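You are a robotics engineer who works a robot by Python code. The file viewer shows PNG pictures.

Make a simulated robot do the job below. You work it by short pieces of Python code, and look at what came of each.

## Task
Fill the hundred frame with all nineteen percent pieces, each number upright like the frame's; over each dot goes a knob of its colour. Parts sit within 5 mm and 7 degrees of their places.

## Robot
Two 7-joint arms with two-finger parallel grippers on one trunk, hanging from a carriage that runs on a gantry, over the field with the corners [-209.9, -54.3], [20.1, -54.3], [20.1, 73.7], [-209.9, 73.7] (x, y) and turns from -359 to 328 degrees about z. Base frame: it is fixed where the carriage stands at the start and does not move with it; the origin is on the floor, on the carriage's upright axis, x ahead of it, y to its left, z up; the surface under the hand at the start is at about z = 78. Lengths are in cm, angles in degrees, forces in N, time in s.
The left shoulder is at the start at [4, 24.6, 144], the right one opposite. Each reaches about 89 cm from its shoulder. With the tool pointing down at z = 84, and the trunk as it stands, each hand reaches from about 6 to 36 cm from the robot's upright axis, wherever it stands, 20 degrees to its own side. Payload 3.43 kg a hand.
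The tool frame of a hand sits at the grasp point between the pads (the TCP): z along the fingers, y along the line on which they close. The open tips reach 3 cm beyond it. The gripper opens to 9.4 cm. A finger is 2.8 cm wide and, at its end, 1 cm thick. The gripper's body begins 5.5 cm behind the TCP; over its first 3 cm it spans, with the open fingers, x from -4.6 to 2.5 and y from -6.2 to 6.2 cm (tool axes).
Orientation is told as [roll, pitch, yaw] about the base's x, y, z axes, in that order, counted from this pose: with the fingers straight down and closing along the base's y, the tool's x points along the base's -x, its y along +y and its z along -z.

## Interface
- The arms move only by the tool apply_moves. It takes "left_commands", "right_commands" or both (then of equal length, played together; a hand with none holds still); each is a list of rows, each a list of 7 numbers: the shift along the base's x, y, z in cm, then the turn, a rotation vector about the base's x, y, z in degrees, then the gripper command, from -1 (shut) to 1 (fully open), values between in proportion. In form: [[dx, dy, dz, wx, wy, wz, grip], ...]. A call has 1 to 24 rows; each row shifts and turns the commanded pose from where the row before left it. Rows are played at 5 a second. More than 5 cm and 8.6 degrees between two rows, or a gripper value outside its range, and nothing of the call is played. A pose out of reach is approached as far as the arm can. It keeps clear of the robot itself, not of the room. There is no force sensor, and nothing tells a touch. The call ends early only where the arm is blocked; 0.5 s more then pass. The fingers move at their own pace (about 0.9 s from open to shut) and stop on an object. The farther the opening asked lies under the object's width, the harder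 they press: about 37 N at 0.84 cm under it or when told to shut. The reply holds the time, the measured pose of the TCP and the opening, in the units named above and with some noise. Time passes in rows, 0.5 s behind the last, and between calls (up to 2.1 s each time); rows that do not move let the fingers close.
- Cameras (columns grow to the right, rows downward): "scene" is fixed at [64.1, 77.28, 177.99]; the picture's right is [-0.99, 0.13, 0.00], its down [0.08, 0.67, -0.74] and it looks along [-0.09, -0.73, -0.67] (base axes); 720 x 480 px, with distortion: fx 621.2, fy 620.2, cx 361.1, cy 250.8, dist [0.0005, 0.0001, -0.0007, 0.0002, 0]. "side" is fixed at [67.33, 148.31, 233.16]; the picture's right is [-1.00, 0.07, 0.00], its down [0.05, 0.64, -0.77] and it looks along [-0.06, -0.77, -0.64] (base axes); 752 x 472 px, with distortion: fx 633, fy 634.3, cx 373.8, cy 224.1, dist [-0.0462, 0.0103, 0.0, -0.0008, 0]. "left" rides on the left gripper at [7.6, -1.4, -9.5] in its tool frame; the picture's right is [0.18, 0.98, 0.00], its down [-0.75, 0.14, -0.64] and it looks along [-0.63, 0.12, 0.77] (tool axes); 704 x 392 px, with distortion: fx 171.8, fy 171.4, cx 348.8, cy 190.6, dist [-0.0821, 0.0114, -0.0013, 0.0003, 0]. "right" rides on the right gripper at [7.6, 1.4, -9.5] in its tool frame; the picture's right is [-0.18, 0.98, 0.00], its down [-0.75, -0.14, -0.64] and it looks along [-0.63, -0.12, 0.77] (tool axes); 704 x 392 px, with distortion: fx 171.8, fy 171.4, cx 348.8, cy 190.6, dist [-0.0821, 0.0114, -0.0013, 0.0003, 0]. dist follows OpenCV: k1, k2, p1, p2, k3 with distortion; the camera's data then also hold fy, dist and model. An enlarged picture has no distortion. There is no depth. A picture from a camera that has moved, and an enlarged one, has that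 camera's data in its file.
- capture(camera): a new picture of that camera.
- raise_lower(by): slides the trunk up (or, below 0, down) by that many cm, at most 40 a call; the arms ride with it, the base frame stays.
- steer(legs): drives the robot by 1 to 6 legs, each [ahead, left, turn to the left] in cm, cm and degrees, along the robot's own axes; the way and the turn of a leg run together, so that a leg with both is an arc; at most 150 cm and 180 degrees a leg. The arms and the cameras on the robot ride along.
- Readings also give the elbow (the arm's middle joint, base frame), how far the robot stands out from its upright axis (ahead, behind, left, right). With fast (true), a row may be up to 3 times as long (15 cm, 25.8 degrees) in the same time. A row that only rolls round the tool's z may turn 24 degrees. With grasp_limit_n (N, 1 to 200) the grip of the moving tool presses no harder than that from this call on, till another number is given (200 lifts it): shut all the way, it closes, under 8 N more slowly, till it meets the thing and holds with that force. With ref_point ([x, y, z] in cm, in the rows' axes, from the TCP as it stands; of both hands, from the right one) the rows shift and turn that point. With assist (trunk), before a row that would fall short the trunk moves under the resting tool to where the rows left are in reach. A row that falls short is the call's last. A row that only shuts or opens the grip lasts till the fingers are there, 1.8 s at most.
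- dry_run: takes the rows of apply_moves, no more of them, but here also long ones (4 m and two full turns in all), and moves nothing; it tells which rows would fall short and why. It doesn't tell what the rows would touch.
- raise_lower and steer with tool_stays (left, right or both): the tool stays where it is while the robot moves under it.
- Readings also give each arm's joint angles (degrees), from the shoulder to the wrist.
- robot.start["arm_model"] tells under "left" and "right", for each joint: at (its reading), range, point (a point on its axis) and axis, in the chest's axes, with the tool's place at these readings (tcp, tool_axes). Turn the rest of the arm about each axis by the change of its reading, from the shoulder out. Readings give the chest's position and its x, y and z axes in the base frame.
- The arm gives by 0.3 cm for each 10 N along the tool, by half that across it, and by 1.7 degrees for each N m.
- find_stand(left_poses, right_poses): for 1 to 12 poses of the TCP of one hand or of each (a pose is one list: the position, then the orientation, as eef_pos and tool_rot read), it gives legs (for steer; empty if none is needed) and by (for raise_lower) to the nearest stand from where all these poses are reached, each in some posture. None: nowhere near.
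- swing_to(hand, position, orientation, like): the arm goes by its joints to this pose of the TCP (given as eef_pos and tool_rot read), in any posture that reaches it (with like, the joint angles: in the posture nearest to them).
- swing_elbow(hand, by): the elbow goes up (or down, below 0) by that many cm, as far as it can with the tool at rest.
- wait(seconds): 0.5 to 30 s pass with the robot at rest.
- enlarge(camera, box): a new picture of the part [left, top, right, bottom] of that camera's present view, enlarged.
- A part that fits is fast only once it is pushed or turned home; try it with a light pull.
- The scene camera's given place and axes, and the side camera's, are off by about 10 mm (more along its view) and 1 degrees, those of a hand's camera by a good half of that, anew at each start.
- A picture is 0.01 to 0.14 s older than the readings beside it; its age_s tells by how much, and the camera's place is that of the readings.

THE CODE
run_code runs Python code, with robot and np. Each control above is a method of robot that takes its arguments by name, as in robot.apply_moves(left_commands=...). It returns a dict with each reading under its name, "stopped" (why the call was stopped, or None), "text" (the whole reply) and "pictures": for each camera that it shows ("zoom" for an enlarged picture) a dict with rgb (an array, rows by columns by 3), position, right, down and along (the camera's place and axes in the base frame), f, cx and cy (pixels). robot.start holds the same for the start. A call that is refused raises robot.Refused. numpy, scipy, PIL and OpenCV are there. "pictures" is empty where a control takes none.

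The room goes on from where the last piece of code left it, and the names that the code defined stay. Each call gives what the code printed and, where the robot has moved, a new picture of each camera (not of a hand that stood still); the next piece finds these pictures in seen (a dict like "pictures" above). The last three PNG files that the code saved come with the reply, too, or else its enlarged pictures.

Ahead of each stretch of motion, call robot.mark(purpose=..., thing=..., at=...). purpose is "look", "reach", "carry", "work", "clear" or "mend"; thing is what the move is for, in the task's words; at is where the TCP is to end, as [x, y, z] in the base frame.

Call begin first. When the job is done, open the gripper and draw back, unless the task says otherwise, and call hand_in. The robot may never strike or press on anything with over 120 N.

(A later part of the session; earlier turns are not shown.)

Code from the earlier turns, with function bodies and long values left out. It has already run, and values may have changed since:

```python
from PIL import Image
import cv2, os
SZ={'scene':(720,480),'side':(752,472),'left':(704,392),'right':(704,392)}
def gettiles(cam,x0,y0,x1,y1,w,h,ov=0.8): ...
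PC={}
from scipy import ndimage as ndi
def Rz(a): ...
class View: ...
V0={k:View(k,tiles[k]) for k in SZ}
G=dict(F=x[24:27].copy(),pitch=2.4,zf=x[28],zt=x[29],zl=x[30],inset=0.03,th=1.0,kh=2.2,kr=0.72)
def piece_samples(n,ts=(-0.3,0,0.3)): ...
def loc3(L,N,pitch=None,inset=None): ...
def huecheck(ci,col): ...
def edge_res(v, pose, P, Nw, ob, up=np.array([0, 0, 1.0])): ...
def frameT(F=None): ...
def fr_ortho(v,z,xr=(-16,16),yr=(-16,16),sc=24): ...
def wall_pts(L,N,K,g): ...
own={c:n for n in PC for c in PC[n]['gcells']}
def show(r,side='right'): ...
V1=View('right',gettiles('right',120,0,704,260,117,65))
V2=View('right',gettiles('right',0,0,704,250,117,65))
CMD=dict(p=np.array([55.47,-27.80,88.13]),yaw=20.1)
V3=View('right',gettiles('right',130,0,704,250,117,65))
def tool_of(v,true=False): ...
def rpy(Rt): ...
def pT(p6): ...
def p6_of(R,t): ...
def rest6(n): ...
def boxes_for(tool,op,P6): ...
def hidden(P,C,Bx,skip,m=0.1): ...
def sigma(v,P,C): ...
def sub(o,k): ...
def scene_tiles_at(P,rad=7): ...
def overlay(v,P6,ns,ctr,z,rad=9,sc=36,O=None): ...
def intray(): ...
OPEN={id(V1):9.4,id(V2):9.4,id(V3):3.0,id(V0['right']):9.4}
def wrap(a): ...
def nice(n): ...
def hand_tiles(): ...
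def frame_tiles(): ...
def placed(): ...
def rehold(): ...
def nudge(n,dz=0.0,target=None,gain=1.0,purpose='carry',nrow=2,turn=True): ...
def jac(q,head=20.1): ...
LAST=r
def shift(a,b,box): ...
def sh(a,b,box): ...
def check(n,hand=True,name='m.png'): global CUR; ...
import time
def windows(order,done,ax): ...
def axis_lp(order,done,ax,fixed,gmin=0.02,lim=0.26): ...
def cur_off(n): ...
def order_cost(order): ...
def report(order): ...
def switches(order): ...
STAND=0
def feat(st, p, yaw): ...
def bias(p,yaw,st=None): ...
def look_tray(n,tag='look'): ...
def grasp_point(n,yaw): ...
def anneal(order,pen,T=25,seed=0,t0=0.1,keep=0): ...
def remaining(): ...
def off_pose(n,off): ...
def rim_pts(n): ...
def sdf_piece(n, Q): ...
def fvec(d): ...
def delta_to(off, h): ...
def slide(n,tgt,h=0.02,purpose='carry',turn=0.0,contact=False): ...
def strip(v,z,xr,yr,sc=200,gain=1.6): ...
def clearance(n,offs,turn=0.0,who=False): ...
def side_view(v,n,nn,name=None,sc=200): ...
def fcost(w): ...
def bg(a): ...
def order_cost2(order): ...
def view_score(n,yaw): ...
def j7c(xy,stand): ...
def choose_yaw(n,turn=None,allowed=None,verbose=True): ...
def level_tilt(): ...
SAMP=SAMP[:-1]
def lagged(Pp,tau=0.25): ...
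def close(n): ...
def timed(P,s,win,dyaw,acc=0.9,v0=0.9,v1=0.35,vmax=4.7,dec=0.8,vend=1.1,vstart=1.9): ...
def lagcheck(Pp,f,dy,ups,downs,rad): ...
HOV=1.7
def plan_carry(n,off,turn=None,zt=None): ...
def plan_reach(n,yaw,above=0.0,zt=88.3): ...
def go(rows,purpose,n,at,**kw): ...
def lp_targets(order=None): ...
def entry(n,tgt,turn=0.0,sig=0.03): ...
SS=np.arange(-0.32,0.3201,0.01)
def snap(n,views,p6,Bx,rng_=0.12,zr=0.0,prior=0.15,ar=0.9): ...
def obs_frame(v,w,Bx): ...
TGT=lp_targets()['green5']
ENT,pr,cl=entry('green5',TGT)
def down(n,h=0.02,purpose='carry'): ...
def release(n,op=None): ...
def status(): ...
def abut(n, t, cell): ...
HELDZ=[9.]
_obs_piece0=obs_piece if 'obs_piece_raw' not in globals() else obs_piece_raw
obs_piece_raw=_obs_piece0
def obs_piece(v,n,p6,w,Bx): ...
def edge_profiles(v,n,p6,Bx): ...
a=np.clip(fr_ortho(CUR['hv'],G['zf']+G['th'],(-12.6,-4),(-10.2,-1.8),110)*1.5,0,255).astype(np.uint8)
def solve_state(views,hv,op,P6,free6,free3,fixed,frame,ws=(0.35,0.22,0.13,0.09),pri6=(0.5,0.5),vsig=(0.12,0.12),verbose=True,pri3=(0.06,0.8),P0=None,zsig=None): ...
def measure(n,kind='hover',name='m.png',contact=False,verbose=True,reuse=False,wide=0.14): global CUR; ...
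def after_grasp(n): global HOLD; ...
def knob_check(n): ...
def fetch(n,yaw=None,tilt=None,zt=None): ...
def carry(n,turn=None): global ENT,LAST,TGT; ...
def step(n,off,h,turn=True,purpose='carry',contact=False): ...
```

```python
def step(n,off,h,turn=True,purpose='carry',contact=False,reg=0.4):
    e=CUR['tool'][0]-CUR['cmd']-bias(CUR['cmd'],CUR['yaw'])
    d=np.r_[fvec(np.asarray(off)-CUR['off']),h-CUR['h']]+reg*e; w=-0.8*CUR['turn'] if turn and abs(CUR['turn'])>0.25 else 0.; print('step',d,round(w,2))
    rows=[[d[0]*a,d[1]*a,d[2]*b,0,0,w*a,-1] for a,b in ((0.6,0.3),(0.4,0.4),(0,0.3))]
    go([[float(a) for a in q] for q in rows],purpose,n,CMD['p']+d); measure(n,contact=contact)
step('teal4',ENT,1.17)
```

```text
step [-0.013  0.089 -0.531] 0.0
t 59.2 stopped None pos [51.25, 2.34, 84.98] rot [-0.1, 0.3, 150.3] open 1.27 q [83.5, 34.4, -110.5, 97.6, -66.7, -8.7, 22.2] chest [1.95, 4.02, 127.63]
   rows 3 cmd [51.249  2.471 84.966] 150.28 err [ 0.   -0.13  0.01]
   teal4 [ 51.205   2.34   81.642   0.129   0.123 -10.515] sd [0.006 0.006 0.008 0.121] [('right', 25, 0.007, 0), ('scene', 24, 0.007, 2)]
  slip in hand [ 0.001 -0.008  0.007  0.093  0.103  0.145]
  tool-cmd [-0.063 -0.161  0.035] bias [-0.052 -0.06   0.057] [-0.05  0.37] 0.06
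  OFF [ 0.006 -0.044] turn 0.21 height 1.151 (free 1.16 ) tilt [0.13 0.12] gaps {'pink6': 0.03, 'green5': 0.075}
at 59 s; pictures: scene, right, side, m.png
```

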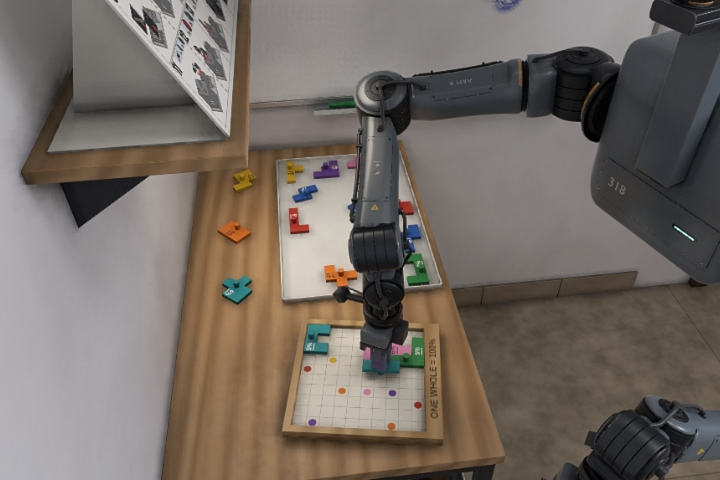

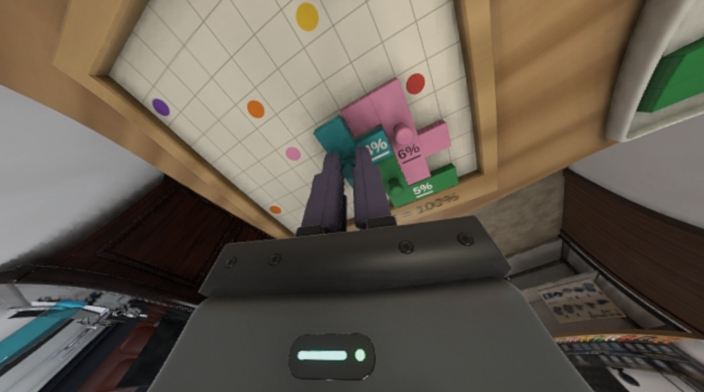

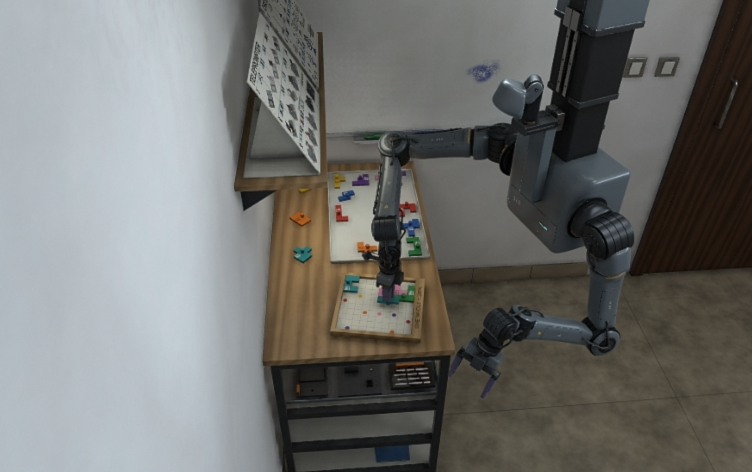

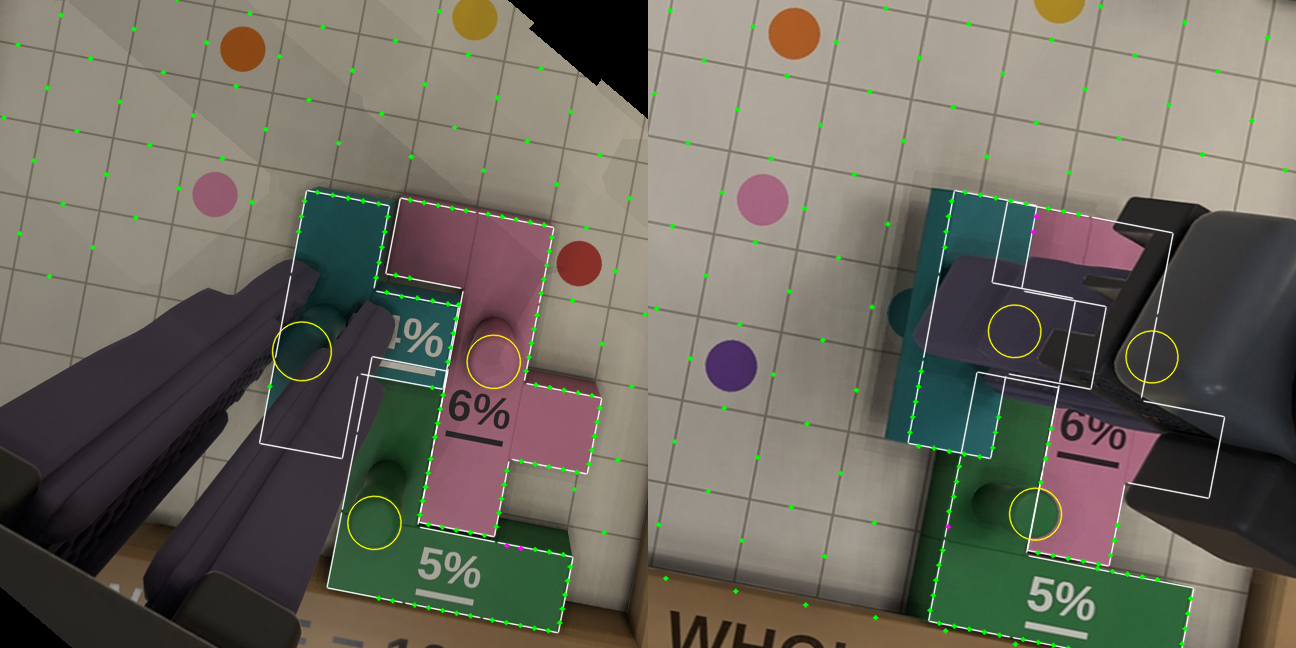

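```python
def down(n,h=0.02,purpose='carry',shift=(0,0),late=(0,0)):
    dz=h-CUR['h']; s=fvec(shift); l=fvec(late)
    rows=[[*map(float,s*a+l*c),float(dz*b),0,0,0,-1] for a,b,c in ((1,0.1,0),(0,0.2,0),(0,0.3,0),(0,0.27,0.5),(0,0.13,0.5))]
    go(rows,purpose,n,CMD['p']+[*(s+l),dz]); measure(n,contact=True)
down('teal4',shift=(0.025,0.01))
```

```text
t 60.5 stopped None pos [51.27, 2.44, 83.85] rot [-0.1, 0.3, 150.4] open 1.27 q [82.3, 33.9, -110.8, 96.2, -65.6, -9.3, 21.3] chest [1.96, 4.02, 127.63]
   rows 5 cmd [51.276  2.476 83.835] 150.28 err [-0.01 -0.04  0.02]
   teal4 [ 51.249   2.363  80.514   0.02    0.189 -10.513] sd [0.006 0.007 0.008 0.132] [('right', 10, 0.006, 0), ('scene', 23, 0.005, 1)]
  slip in hand [-0.    -0.001  0.007 -0.127  0.031 -0.038]
  tool-cmd [-0.044 -0.142  0.032] bias [-0.053 -0.069  0.054] [-0.05  0.34] 0.1
  OFF [ 0.045 -0.013] turn 0.21 height 0.023 (free 0.04 ) tilt [0.02 0.19] gaps {'pink6': 0.045, 'green5': 0.103}
at 60 s; pictures: scene, right, side, m.png
```

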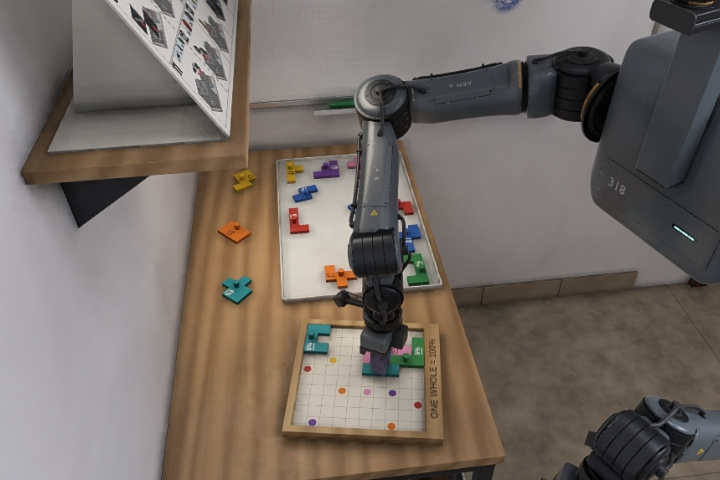

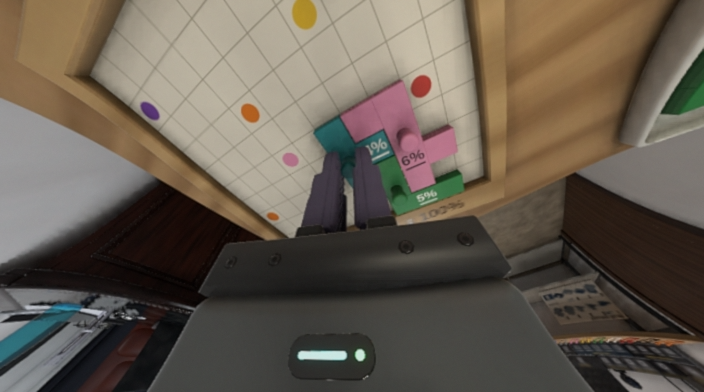

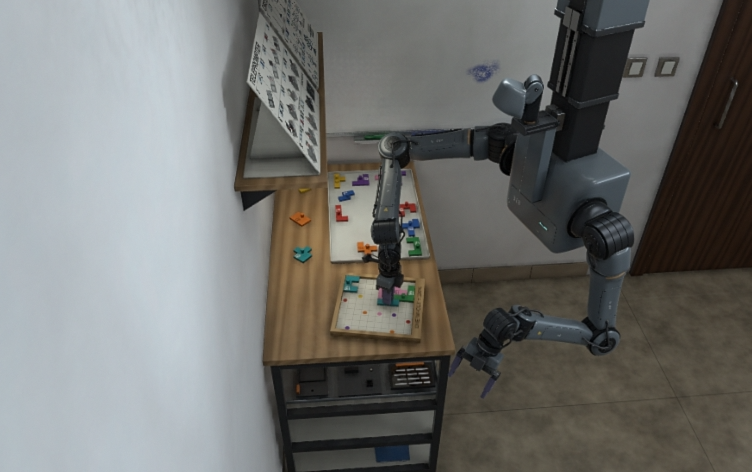

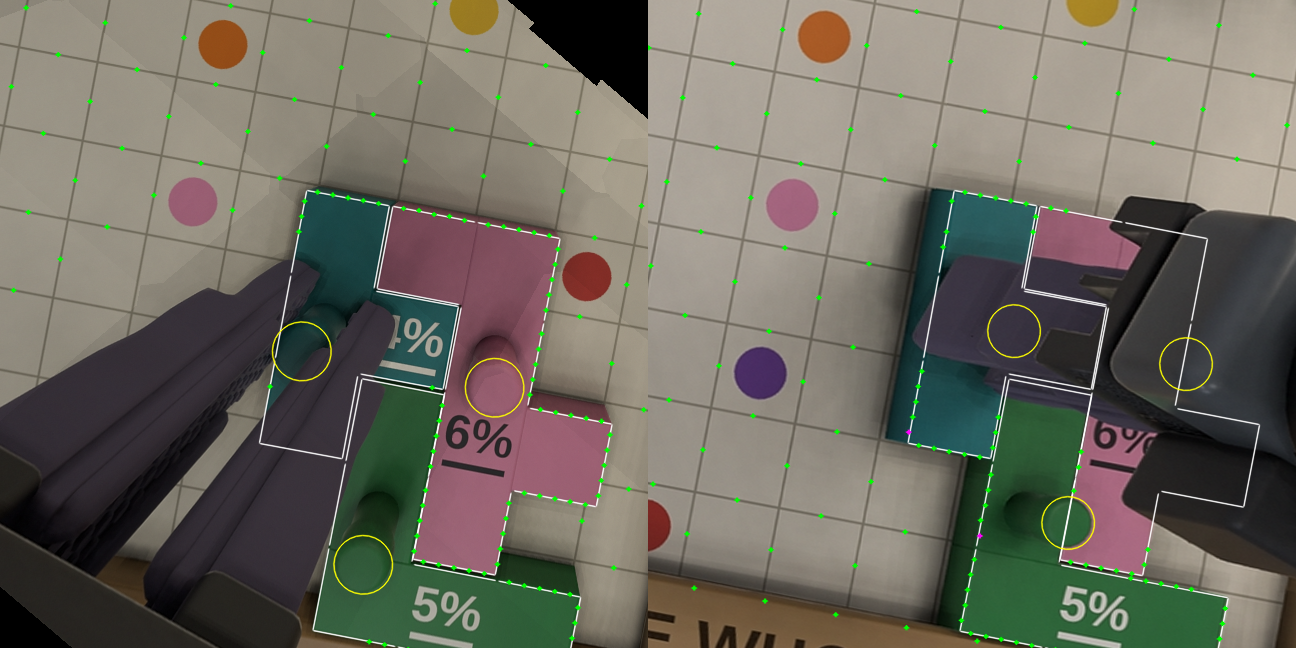

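```python
release('teal4')
assert abs(CUR['zfree'])<0.15
print(choose_yaw('blue5')); fetch('blue5')
```

```text
t 61.2 stopped None pos [51.27, 2.44, 83.84] rot [-0.1, 0.3, 150.4] open 3.14 q [82.3, 33.9, -110.8, 96.2, -65.6, -9.3, 21.3] chest [1.96, 4.02, 127.63]
   rows 1 cmd [51.276  2.476 83.835] 150.28 err [-0.01 -0.04  0.01]
   teal4 [ 51.249   2.373  80.492   0.001   0.005 -10.558] sd [0.006 0.006 0.003 0.115] [('right', 16, 0.007, 0), ('scene', 17, 0.007, 0)]
  tool-cmd [-0.043 -0.146  0.025] bias [-0.053 -0.069  0.054] [-0.05  0.34] 0.09
  OFF [ 0.043 -0.003] turn 0.17 height 0.001 (free 0.02 ) tilt [0. 0.] gaps {'pink6': 0.052, 'green5': 0.111}
   {'pink6': (0.042, -0.021, -0.18), 'green5': (-0.03, -0.058, -0.31), 'teal4': (0.043, -0.003, 0.17), 'teal5': (0.059, -0.051, -0.02)}
c 103 181 [(176, 45, np.float64(0.018)), (191, 60, np.float64(0.019)), (206, 75, np.float64(0.015)), (221, 90, np.float64(0.017)), (236, 105, np.float64(0.017))]
206
rows 19 lag [0.11 0.2 ]
yaw 206
t 65.5 stopped None pos [47.06, -50.52, 82.77] rot [-0.2, 0.1, -153.8] open 3.14 q [83.8, 97.4, -121.2, 86.7, -52.7, 3.0, -105.9] chest [1.97, 3.93, 127.95]
   rows 19 cmd [ 47.104 -50.32   82.854] 206.0 err [-0.04 -0.2  -0.08]
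  knob in the tool [ 0.109 -0.168  3.322] edge points 21
t 67.0 stopped None pos [47.15, -50.43, 82.9] rot [-0.2, 0.1, -153.8] open 1.27 q [83.8, 97.3, -121.1, 86.7, -52.8, 3.1, -105.9] chest [1.98, 3.93, 127.95]
   rows 1 cmd [ 47.104 -50.32   82.854] 206.0 err [ 0.05 -0.11  0.05]
   blue5 [ 47.108 -50.387  79.498  -0.023  -0.019 120.282] sd [0.007 0.008 0.003 0.109] [('right', 28, 0.003, 0), ('scene', 34, 0.012, 8)]
  moved by grasp [ 0.052 -0.122  0.39 ] in hand [ 0.068 -0.035  3.387] tool-cmd [-0.047 -0.147  0.03 ] [-0.227  0.217] 0.05 ref pts 124
at 67 s; pictures: scene, right, side, m.png, g.png
```

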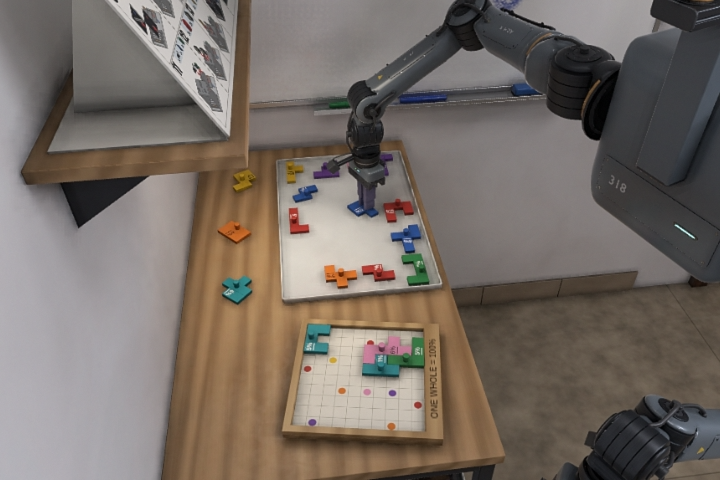

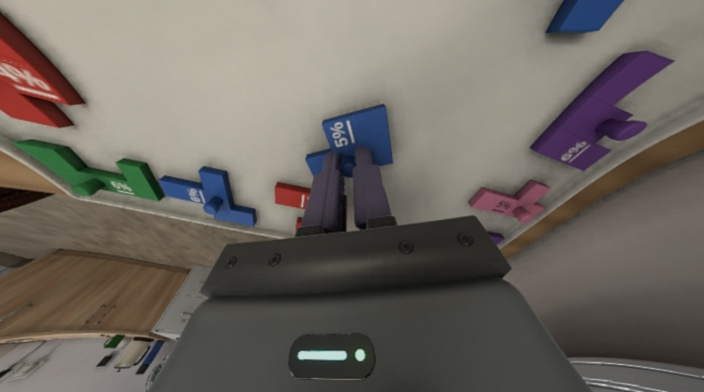

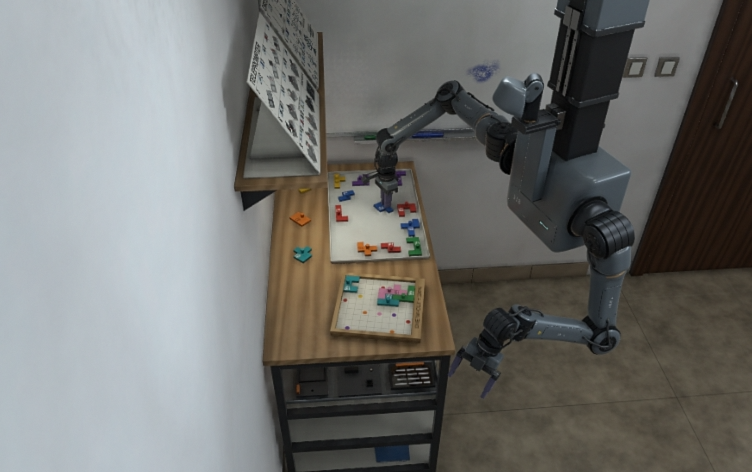

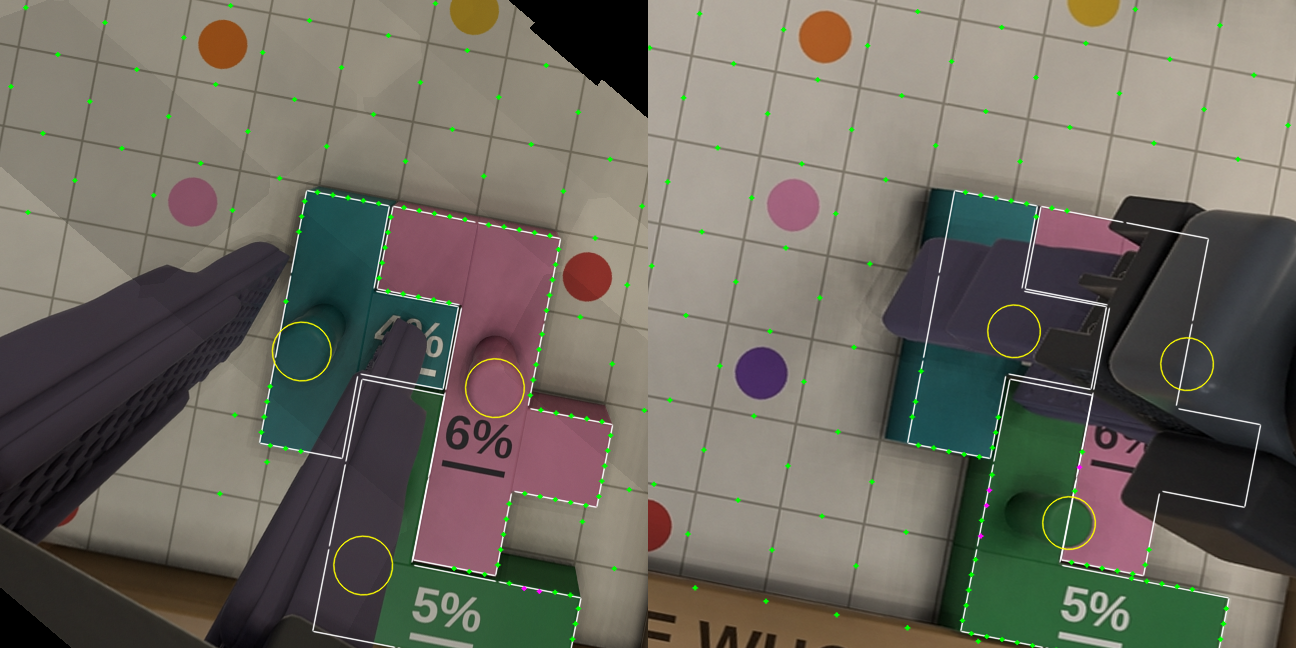

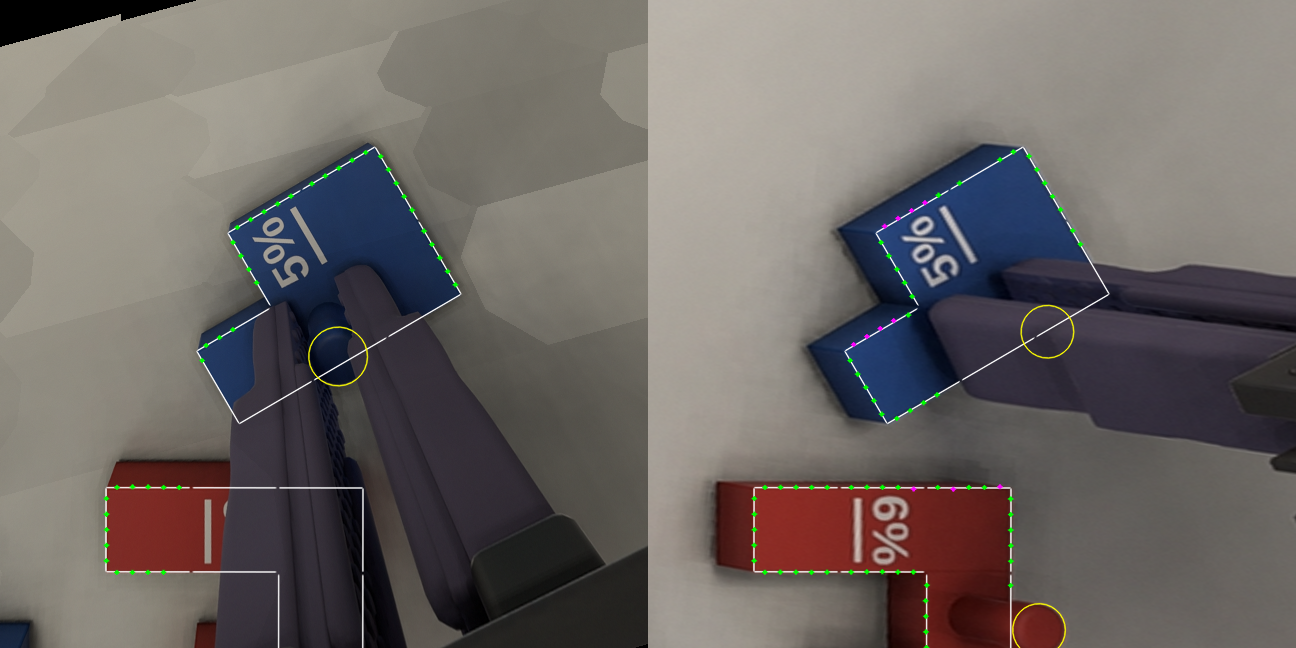

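```python
bias_mean=bias
def bias(p,yaw,st=None):
    b=bias_mean(p,yaw,st); s_,c,yw,e,ct=SAMP[-1]
    if s_==STAND: b=b+0.5*(e-bias_mean(c,yw))*np.array([1,1,0 if ct else 1])
    return b
def carry(n,turn=None):
    global TGT,ENT
    TGT=lp_targets()[n]; ENT,pr,cl=entry(n,TGT)
    rows,B=plan_carry(n,ENT,turn); go(rows,'carry',n,B-[0,0,HOV]); measure(n); retarget(n)
def retarget(n,turn=0.0):
    global TGT,ENT,ECL
    TGT=lp_targets()[n]; ENT,pr,ECL=entry(n,TGT,turn); print('target',TGT,'entry',ENT,'p',round(pr,3),'clear',round(ECL,3))
def piece_gap(n,off,turn):
    g=clearance(n,off,turn,True); return min([v+(0.04 if k in('far','near','left','right') else 0) for k,v in g.items()],default=1)
def lineup(n,tries=2,need=0.025):
    for i in range(tries+1):
        low=CUR['h']<1.3; gap=piece_gap(n,CUR['off'],CUR['turn']); dist=abs(ENT-CUR['off']).max()
        if low and gap>=need and dist<0.07: return True
        if not low and gap>=0.06 and dist<0.06 and abs(CUR['turn'])<0.35: return True
        if i==tries: return False
        step(n,ENT,1.2 if not low else max(1.08,CUR['h']-0.06),reg=0.); retarget(n)
def insert(n,**kw):
    if not lineup(n,**kw): print('NOT LINED UP'); return False
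    sh=np.clip((ENT-CUR['off'])*0.6,-0.035,0.035); late=np.clip(TGT-CUR['off']-sh,-0.06,0.06)
    down(n,shift=sh,late=late); return abs(CUR['h'])<0.09 and abs(CUR['zfree'])<0.15
carry('blue5'); print(insert('blue5'))
```

```text
rows 24 lag [0.   0.09 0.27]
t 72.2 stopped None pos [46.9, 5.86, 85.54] rot [0.1, -0.1, 75.1] open 1.27 q [83.7, 29.4, -111.1, 101.7, -67.1, -10.2, 106.3] chest [1.98, 3.94, 127.93]
   rows 24 cmd [46.948  5.846 85.515] 74.99 err [-0.05  0.01  0.03]
   blue5 [ 46.792   5.7    82.115   0.463   0.361 -10.606] sd [0.005 0.007 0.009 0.113] [('right', 28, 0.002, 0), ('scene', 26, 0.01, 7)]
  slip in hand [-0.005  0.001  0.    -0.012  0.081  0.047]
  tool-cmd [-0.161 -0.089 -0.016] bias [-0.054 -0.106  0.062] [ 0.13 -0.19] 0.15
  OFF [-0.154  0.036] turn 0.13 height 1.625 (free 1.64 ) tilt [0.46 0.36] gaps {'near': -0.058, 'green5': 0.125, 'teal4': 0.113}
target [-0.063 -0.033] entry [-0.02  0.01] p 0.991 clear 0.078
step [ 0.126 -0.051 -0.425] 0.0
t 73.1 stopped None pos [47.15, 5.73, 85.15] rot [0.0, -0.1, 75.1] open 1.27 q [83.3, 29.3, -111.3, 101.0, -66.7, -10.3, 105.7] chest [1.98, 3.93, 127.93]
   rows 3 cmd [47.074  5.795 85.09 ] 74.99 err [ 0.08 -0.07  0.06]
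   blue5 [ 46.994   5.67   81.714   0.516   0.345 -10.571] sd [0.005 0.007 0.009 0.111] [('right', 28, 0.003, 0), ('scene', 26, 0.019, 3)]
  slip in hand [-0.001  0.004  0.002  0.045  0.026  0.017]
  tool-cmd [-0.088 -0.074  0.006] bias [-0.117 -0.07   0.016] [ 0.09 -0.21] 0.17
  OFF [0.05  0.045] turn 0.16 height 1.224 (free 1.22 ) tilt [0.52 0.35] gaps {'near': 0.144, 'green5': 0.132, 'teal4': 0.045}
target [-0.063 -0.035] entry [-0.02  0.01] p 0.991 clear 0.078
t 74.6 stopped None pos [47.01, 5.66, 83.89] rot [-0.1, 0.2, 75.0] open 1.27 q [82.0, 28.6, -111.8, 99.8, -66.0, -11.2, 105.2] chest [1.98, 3.95, 127.93]
   rows 5 cmd [46.966  5.734 83.887] 74.99 err [ 0.04 -0.07  0.  ]
   blue5 [ 46.894   5.657  80.541   0.171   0.212 -10.636] sd [0.006 0.013 0.01  0.13 ] [('right', 15, 0.001, 0), ('scene', 26, 0.008, 1)]
  slip in hand [ 0.009  0.027  0.003  0.023 -0.068  0.013]
  tool-cmd [-0.09  -0.03   0.031] bias [-0.082 -0.064  0.025] [-0.07  0.13] 0.09
  OFF [-0.046  0.014] turn 0.09 height 0.05 (free 0.07 ) tilt [0.17 0.21] gaps {'near': 0.05, 'green5': 0.107, 'teal4': 0.088}
True
at 75 s; pictures: scene, right, side, m.png
```

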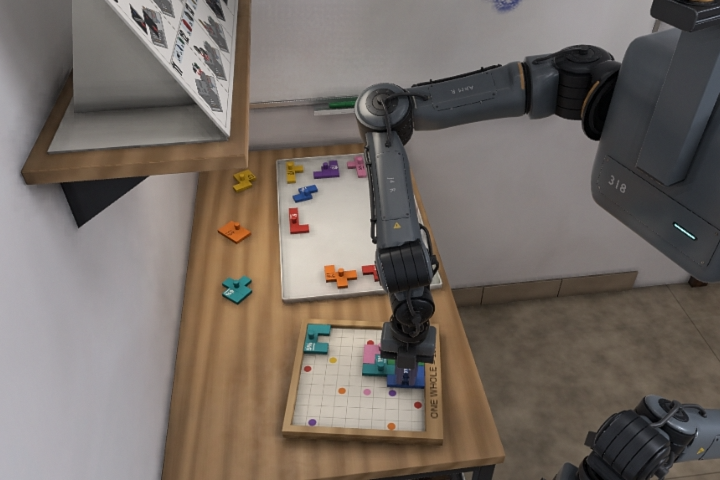

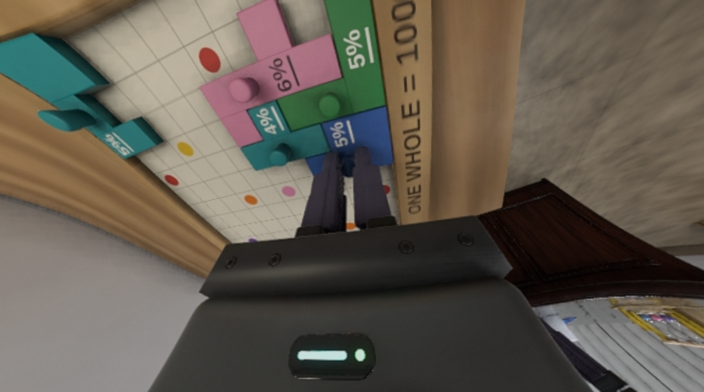

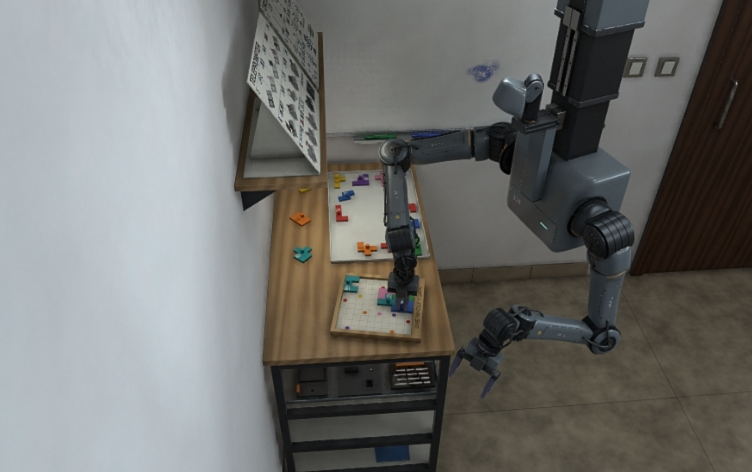

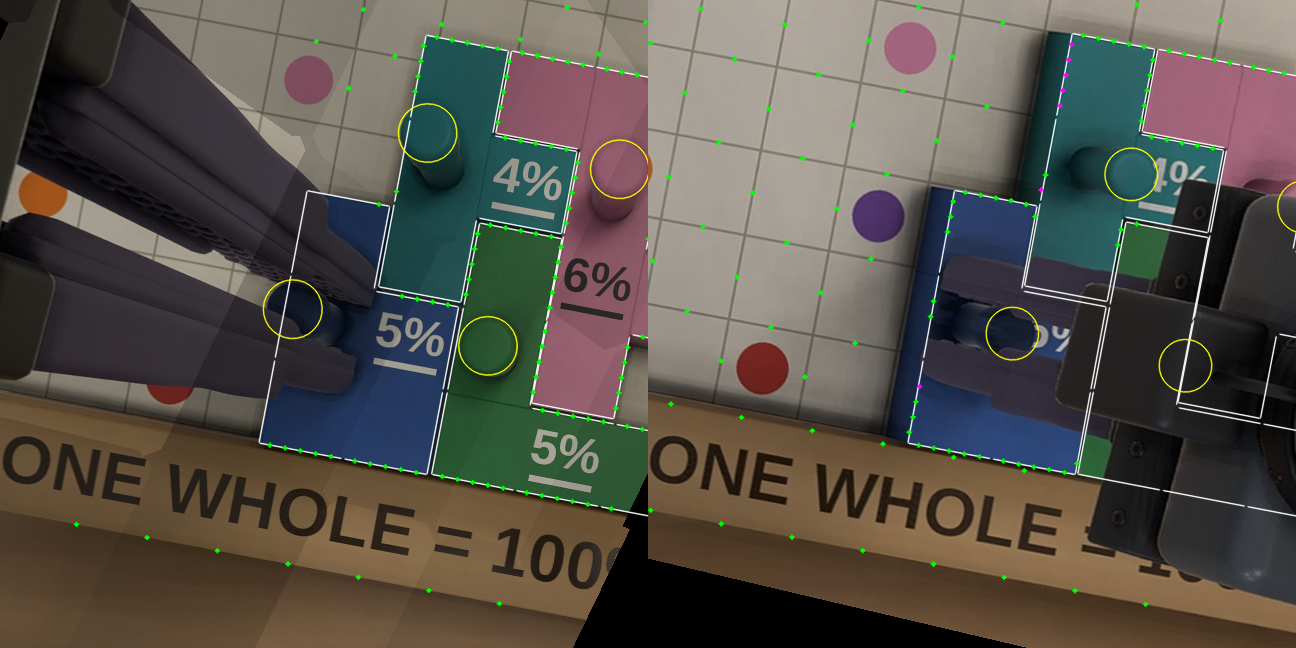

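```python
release('blue5'); assert abs(CUR['zfree'])<0.15
y1=choose_yaw('red5',turn=169.3); y2=choose_yaw('red5',turn=-190.7); print(y1,y2)
```

```text
t 75.5 stopped None pos [46.96, 5.66, 83.88] rot [-0.1, 0.1, 75.0] open 3.17 q [82.0, 28.6, -111.7, 99.8, -66.0, -11.2, 105.3] chest [1.98, 3.93, 127.93]
   rows 1 cmd [46.966  5.734 83.887] 74.99 err [-0.01 -0.07 -0.01]
   blue5 [ 46.885   5.597  80.491  -0.001   0.001 -10.592] sd [0.008 0.012 0.003 0.192] [('right', 13, 0.004, 0), ('scene', 10, 0.003, 1)]
  tool-cmd [-0.141 -0.045  0.008] bias [-0.082 -0.064  0.025] [-0.04  0.08] 0.06
  OFF [-0.044 -0.047] turn 0.14 height 0.0 (free 0.0 ) tilt [-0.  0.] gaps {'near': 0.051, 'green5': 0.039, 'teal4': 0.027}
   {'pink6': (0.05, -0.022, -0.17), 'green5': (-0.021, -0.042, -0.12), 'teal4': (0.046, -0.011, -0.0), 'blue5': (-0.044, -0.047, 0.14), 'teal5': (0.061, -0.045, -0.05)}
c 93 186 [(-49, 120, np.float64(0.017)), (-34, 135, np.float64(0.016)), (-19, 150, np.float64(0.013)), (-4, 165, np.float64(0.014)), (11, 180, np.float64(0.015)), (26, 195, np.float64(0.015)), (41, 210, np.float64(0.014)), (56, 225, np.float64(0.014)), (71, 240, np.float64(0.013)), (86, 255, np.float64(0.018)), (101, 270, np.float64(0.022)), (116, 285, np.float64(0.027)), (131, 300, np.float64(0.023)), (146, 315, np.float64(0.024))]
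c 93 186 [(236, 45, np.float64(0.017))]
71 236
at 76 s; pictures: scene, right, side, m.png
```

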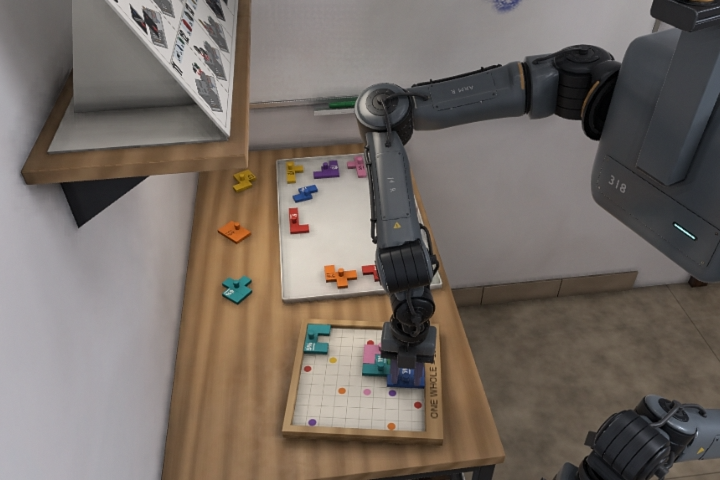

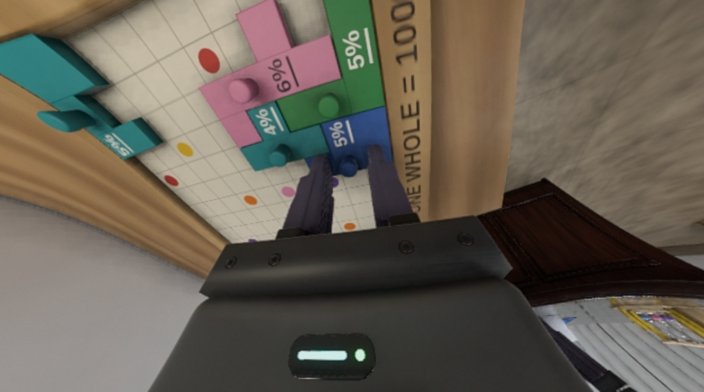

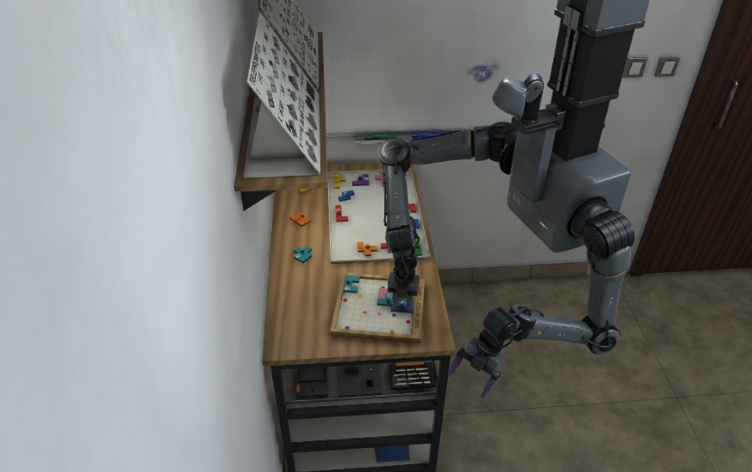

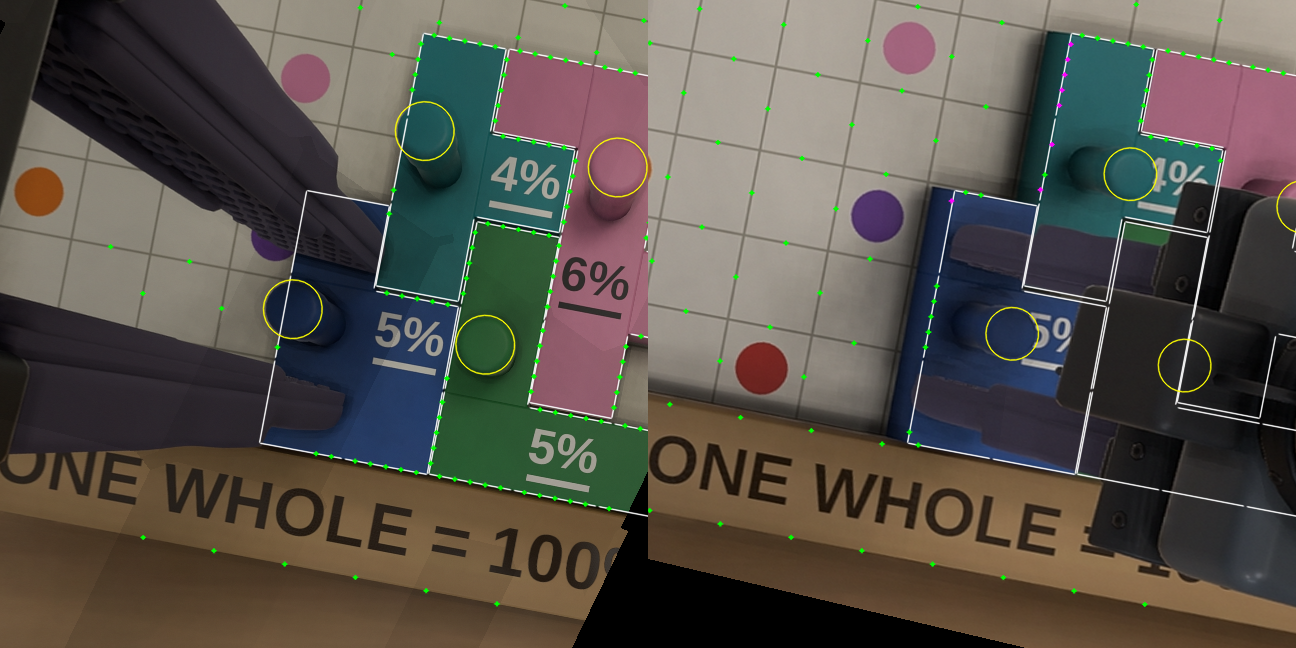

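```python
LS=50; LR=1.04; ZL=0.035
def label_patch(v,n,p6,Bx,rad=LR,zl=None):
    R,t=pT(p6); r,c=PC[n]['ncell']; g=(np.arange(-round(rad*LS),round(rad*LS)+1))/LS
    X,Y=np.meshgrid(-g,-g,indexing='ij'); P=np.stack([X-r*2.4,Y-c*2.4,np.full_like(X,ZL if zl is None else zl)],-1)@R.T+t
    pose=v.pose(); C=pose[1]; nn=v.nproj(P,pose); im,ok=v.sample(nn.reshape(1,-1,2),True); im=im.reshape(X.shape+(3,)); ok=ok.reshape(X.shape)
    if not ok.all(): im,ok=v.sample(nn)
    if Bx is not None:
        s=P[::4,::4]; h=hidden(s.reshape(-1,3),C,Bx,(n,'s') if v.cam=='right' else (n,),0.1).reshape(s.shape[:2])
        ok&=~cv2.resize(ndi.binary_dilation(h).astype(np.uint8),X.shape[::-1],interpolation=cv2.INTER_NEAREST).astype(bool)
    lum=im@np.array([0.3,0.55,0.15]); sg=-1 if PC[n]['col'] in('pink','orange','yellow') else 1
    return lum*sg,ok,P[len(g)//2,len(g)//2]
def normed(a,ok):
    lo,hi=np.percentile(a[ok],[30,97]); return np.clip((a-lo)/max(hi-lo,1e-3),-0.3,1.2)
def match(a,ok,T,rng_=7):
    # shift (rows, columns) of the patch against the template
    a=ndi.gaussian_filter(a,0.8)-ndi.gaussian_filter(a,9); ok=ndi.binary_erosion(ok,iterations=3,border_value=1); S=np.zeros((2*rng_+1,)*2); av=a[ok]-a[ok].mean(); av/=np.linalg.norm(av)+1e-9
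    for i in range(-rng_,rng_+1):
        for j in range(-rng_,rng_+1):
            b=np.roll(T,(i,j),(0,1))[ok]; b=b-b.mean(); S[i+rng_,j+rng_]=av@b/(np.linalg.norm(b)+1e-9)
    i,j=np.unravel_index(S.argmax(),S.shape)
    if min(i,j)==0 or max(i,j)==2*rng_: return None
    Hh=np.array([[S[i+1,j]+S[i-1,j]-2*S[i,j],(S[i+1,j+1]+S[i-1,j-1]-S[i+1,j-1]-S[i-1,j+1])/4],[0,S[i,j+1]+S[i,j-1]-2*S[i,j]]]); Hh[1,0]=Hh[0,1]
    if np.linalg.eigvalsh(Hh).max()>-0.003: return None
    d=-np.linalg.solve(Hh,[(S[i+1,j]-S[i-1,j])/2,(S[i,j+1]-S[i,j-1])/2])
    return np.array([i-rng_,j-rng_])+d,S[i,j]
# templates from the pieces that have not moved since the start
still=[n for n in intray()]; Bx0=boxes_for((np.array([0,0,-500.]),np.eye(3)),3,{n:rest6(n) for n in still}); PT=[]
for v in (V0['scene'],V0['side'],V0['right'],V0['left'],V1,V2,V3):
    Bx=Bx0 if v.cam!='right' else boxes_for(tool_of(v,True),OPEN.get(id(v),9.4),{n:rest6(n) for n in still})
    for n in still:
        a,ok,Pc=label_patch(v,n,rest6(n),Bx); d=Pc-v.pose()[1]
        if ok.mean()>0.9 and np.hypot(*d[:2])/-d[2]<1.5 and np.ptp(a[ok])>25 and not(v.cam=='left' and n in('orange5','teal6','orange6')): PT.append((v,n,normed(a,ok),ok,d))
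TPL={}
for k in '456':
    A=[(a,ok) for v,n,a,ok,d in PT if n[-1]==k and v.cam!='side']; TPL[k]=sum(a*ok for a,ok in A)/np.maximum(sum(ok*1. for a,ok in A),1)
hp=lambda T:ndi.gaussian_filter(T,0.8)-ndi.gaussian_filter(T,9)
rowsL=[]
for v,n,a,ok,d in PT:
    m=match(a,ok,hp(TPL[n[-1]]))
    if m is None: continue
    e=Rz(PC[n]['pose'][2])[:2,:2]@(-m[0]/LS); rowsL.append((v.cam,n,e,m[1],d[:2]/-d[2]))
Xz=np.concatenate([r[4] for r in rowsL]); Yz=np.concatenate([r[2] for r in rowsL]); print('z of the print',ZL+Xz@Yz/(Xz@Xz),len(rowsL))
for cam in SZ:
    E=np.array([r[2] for r in rowsL if r[0]==cam]); print(cam,len(E),E.mean(0),E.std(0),np.median([r[3] for r in rowsL if r[0]==cam]))
Image.fromarray(cv2.resize(np.clip(np.hstack([TPL[k] for k in '456'])*200+30,0,255).astype(np.uint8),None,fx=3,fy=3)).save('a.png')
```

```text
z of the print 0.04431876401431312 35
scene 10 [ 0.   -0.01] [0.006 0.01 ] 0.9818229874620776
side 9 [ 0.001 -0.019] [0.011 0.023] 0.9440280545531026
left 2 [-0.002  0.003] [0.005 0.006] 0.9866686531168914
right 14 [-0.003 -0.006] [0.005 0.008] 0.9877644206680208
at 76 s; pictures: a.png
```

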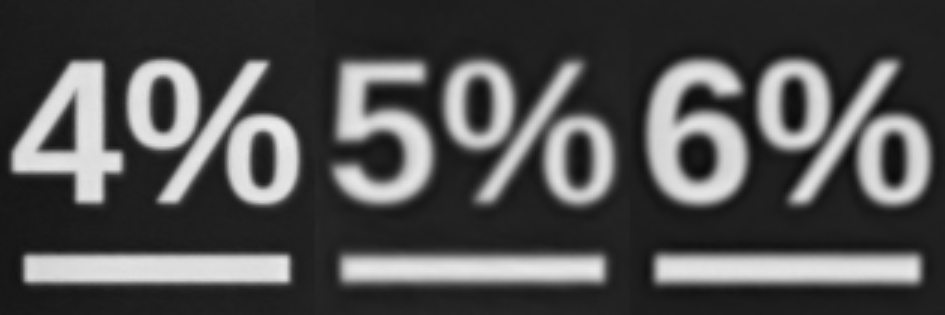

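```python
ZL=0.045; TH={k:hp(TPL[k]) for k in TPL}
def label_obs(v,n,p6,Bx):
    R,t=pT(p6); r,c=PC[n]['ncell']; Pc=np.array([-r*2.4,-c*2.4,ZL])@R.T+t; pose=v.pose(); d=Pc-pose[1]
    if np.hypot(*d[:2])/-d[2]>1.8 or v.margin(v.nproj(Pc[None],pose)).max()<=0: return None
    a,ok,Pc=label_patch(v,n,p6,Bx)
    if ok.mean()<0.3 or np.ptp(a[ok])<15: return None
    a=np.where(ok,a,np.percentile(a[ok],40)); m=match(a,ok,TH[n[-1]],9)
    if m is None or m[1]<0.82: return None
    e=-m[0]/LS; Q=Pc+R@np.r_[e,0]; N=np.eye(2); s=(0.0025+0.00008*(d@d)/-d[2] if v.cam=='right' else 0.005)/np.sqrt(ok.mean())
    return dict(v=v,n=n,L=np.array([-r,-c])+N*G['inset']/2.4,N=N,Z=np.full(2,ZL),ob=np.tile(v.nproj(Q,pose),(2,1)),sig=np.full(2,s),lab=True,e=e,ncc=m[1],Pc=Pc)
def snap(n,views,p6,Bx,rng_=0.12,zr=0.0,prior=0.15,ar=0.9):
    E=[e for e in (edge_profiles(v,n,p6,Bx) for v in views) if e]; LB=[o for o in (label_obs(v,n,p6,Bx) for v in views) if o]
    if sum(len(e['T']) for e in E)<8 and not LB: return p6
    gx=np.arange(-rng_,rng_+1e-6,0.01); Gd=np.stack(np.meshgrid(gx,gx,np.arange(-zr,zr+1e-6,0.02) if zr else [0.],np.arange(-ar,ar+.01,0.15),indexing='ij'),-1).reshape(-1,4)
    sc=np.zeros(len(Gd)); R,t=pT(p6)
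    for e in E:
        J=np.c_[e['m'],np.cross(e['P'],e['m'])[:,2]*np.pi/180]
        for i in range(len(J)): sc+=np.interp(Gd@J[i],SS,e['T'][i])
    for o in LB:
        d=o['Pc']-o['v'].pose()[1]; r2=0
        for k in (0,1):
            m=R[:,k]-R[:,2]*(d@R[:,k])/(d@R[:,2]); J=np.r_[m,np.cross(o['Pc']-t,m)[2]*np.pi/180]; r2=r2+((Gd@J-o['e'][k])/0.011)**2
        sc-=np.minimum(0.5*r2,25)
    sc-=0.5*((Gd[:,:3]/prior)**2).sum(1)+0.5*(Gd[:,3]/(prior*8))**2
    b=Gd[sc.argmax()]; return p6+np.r_[b[:3],0,0,b[3]]
def solve_state(views,hv,op,P6,free6,free3,fixed,frame,ws=(0.35,0.22,0.13,0.09),pri6=(0.5,0.5),vsig=(0.12,0.12),verbose=True,pri3=(0.06,0.8),P0=None,zsig=None):
    P6={n:p.copy() for n,p in P6.items()}; Pin={n:p.copy() for n,p in P6.items()}; F0=G['F'].copy()
    if P0: Pin.update(P0)
    alln=list(free6)+list(free3)+list(fixed)
    for w in ws:
        Bx=boxes_for(tool_of(hv,True),op,P6); O=[]
        for v in views:
            if frame: O+=obs_frame(v,w,Bx)
            if v is not hv: ns=list(free6)+list(free3)
            else: ns=alln
            O+=[o for o in (obs_piece(v,n,P6[n],w if n in free6 or v is hv else min(w,0.19),Bx) for n in ns) if o]
            if w<0.15: O+=[o for o in (label_obs(v,n,P6[n],Bx) for n in ns) if o]
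        for o in O:
            if 'th' in o: o['sig']=o['sig']*np.where(o['th']>0,2 if o['v'].cam=='scene' else 1.3,1)*1.2
        idx={};x=[];x0=[];ps=[]
        def add(k,val,v0,sg): idx[k]=np.arange(len(x),len(x)+len(val)); x.extend(val); x0.extend(v0); ps.extend(sg)
        add('v',hv.d,np.array([0,0,0,0,0.05,0.]),[vsig[0]]*3+[vsig[1]]*3)
        if frame: add('F',G['F'],F0,[0.03,0.03,0.1])
        for n in free6: add(n,P6[n],Pin[n],[pri6[0]]*2+[zsig or pri6[0]]+[pri6[1]]*2+[1.0])
        for n in free3: add(n,P6[n][[0,1,5]],Pin[n][[0,1,5]],[pri3[0]]*2+[pri3[1]])
        x=np.array(x,float);x0=np.array(x0);ps=np.array(ps)
        def getp(x,n):
            if n in free6: return x[idx[n]]
            p=P6[n].copy()
            if n in free3: p[[0,1,5]]=x[idx[n]]
            return p
        def one(x,o):
            v=o['v']; pose=v.pose(None,x[idx['v']]) if v is hv else v.pose(); n=o['n']; up=np.array([0,0,1.])
            if n in('grid','wall'):
                g=dict(G,F=x[idx['F']])
                if n=='wall': P,Nw=wall_pts(o['L'],o['N'],o['K'],g)
                else:
                    R,t=frameT(g['F']); Pl,Nl=loc3(o['L'],o['N'],None,0); P=Pl@R.T+t+[0,0,G['zf']]; Nw=Nl@R.T
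            else:
                R,t=pT(getp(x,n)); Pl,Nl=loc3(o['L'],o['N']); Pl[:,2]=o['Z']; P=Pl@R.T+t; Nw=Nl@R.T; up=R[:,2]
            return edge_res(v,pose,P,Nw,o['ob'],up)/o['sig']
        for it in range(5):
            H=np.diag(1/ps**2); b=(x-x0)/ps**2; cs=max(1.3,w/0.06*(0.5**it)*4)
            for o in O:
                ks=(['v'] if o['v'] is hv else [])+['F' if o['n'] in('grid','wall') else o['n']]; I=[idx[k] for k in ks if k in idx]
                r=one(x,o); o['r']=r*o['sig']
                if not I: continue
                I=np.concatenate(I); J=np.zeros((len(r),len(I)))
                for j,i in enumerate(I):
                    y=x.copy(); y[i]+=1e-5; J[:,j]=(one(y,o)-r)/1e-5
                W=0.35/(1+(r/(max(cs,7) if 'lab' in o else cs))**2); H[np.ix_(I,I)]+=J.T@(J*W[:,None]); b[I]+=J.T@(r*W)
            x=x-np.linalg.solve(H,b)
        hv.d=x[idx['v']].copy()
        if frame: G['F']=x[idx['F']].copy()
        for n in list(free6)+list(free3): P6[n]=getp(x,n).copy()
    sd=np.sqrt(np.diag(np.linalg.inv(H)))
    if verbose:
        for n in free6: print('  ',n,P6[n],'sd',sd[idx[n]][[0,1,2,5]],[(o['v'].cam,'label',o['r'].round(3).tolist()) if 'lab' in o else (o['v'].cam,len(o['r']),round(float(np.median(abs(o['r']))),3),int((abs(o['r'])>0.03).sum())) for o in O if o['n']==n])
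    return P6,O
HW=12.03; WG=0.06
t0=time.time(); measure('blue5',reuse=True); measure('blue5',reuse=True); status(); print(time.time()-t0)
for o in CUR['O']:
    if 'lab' in o: print(o['v'].cam,o['n'],o['r'],round(o['ncc'],2))
a=np.clip(fr_ortho(CUR['hv'],G['zf']+G['th'],(-12.6,1),(-8,4),75)*1.5,0,255).astype(np.uint8); Image.fromarray(a).save('a.png')
```

```text
blue5 [ 46.886   5.591  80.491  -0.001   0.    -10.628] sd [0.009 0.007 0.003 0.215] [('right', 13, 0.005, 0), ('right', 'label', [-0.0, -0.001]), ('scene', 10, 0.004, 1)]
  tool-cmd [-0.139 -0.044  0.009] bias [-0.082 -0.064  0.025] [-0.04  0.1 ] 0.06
  OFF [-0.043 -0.052] turn 0.1 height 0.0 (free 0.0 ) tilt [-0.  0.] gaps {'near': 0.015, 'green5': 0.031, 'teal4': 0.018}
   blue5 [ 46.886   5.591  80.491  -0.001   0.    -10.636] sd [0.009 0.007 0.003 0.215] [('right', 13, 0.005, 0), ('right', 'label', [-0.0, -0.0]), ('scene', 10, 0.004, 1)]
  tool-cmd [-0.139 -0.042  0.009] bias [-0.082 -0.064  0.025] [-0.04  0.1 ] 0.06
  OFF [-0.043 -0.052] turn 0.09 height 0.0 (free 0.0 ) tilt [-0.  0.] gaps {'near': 0.015, 'green5': 0.03, 'teal4': 0.016}
   {'pink6': (0.048, -0.02, -0.18), 'green5': (-0.02, -0.037, -0.16), 'teal4': (0.043, -0.011, -0.08), 'blue5': (-0.043, -0.052, 0.09), 'teal5': (0.06, -0.037, 0.01)}
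17.03019142150879
right blue5 [-0. -0.] 0.98
right pink6 [-0.006  0.002] 0.98
right green5 [0.    0.003] 0.98
right teal4 [-0.005 -0.002] 0.99
right teal5 [-0.003  0.012] 0.97
scene teal5 [0.005 0.007] 0.98
at 76 s; pictures: m.png, a.png
```

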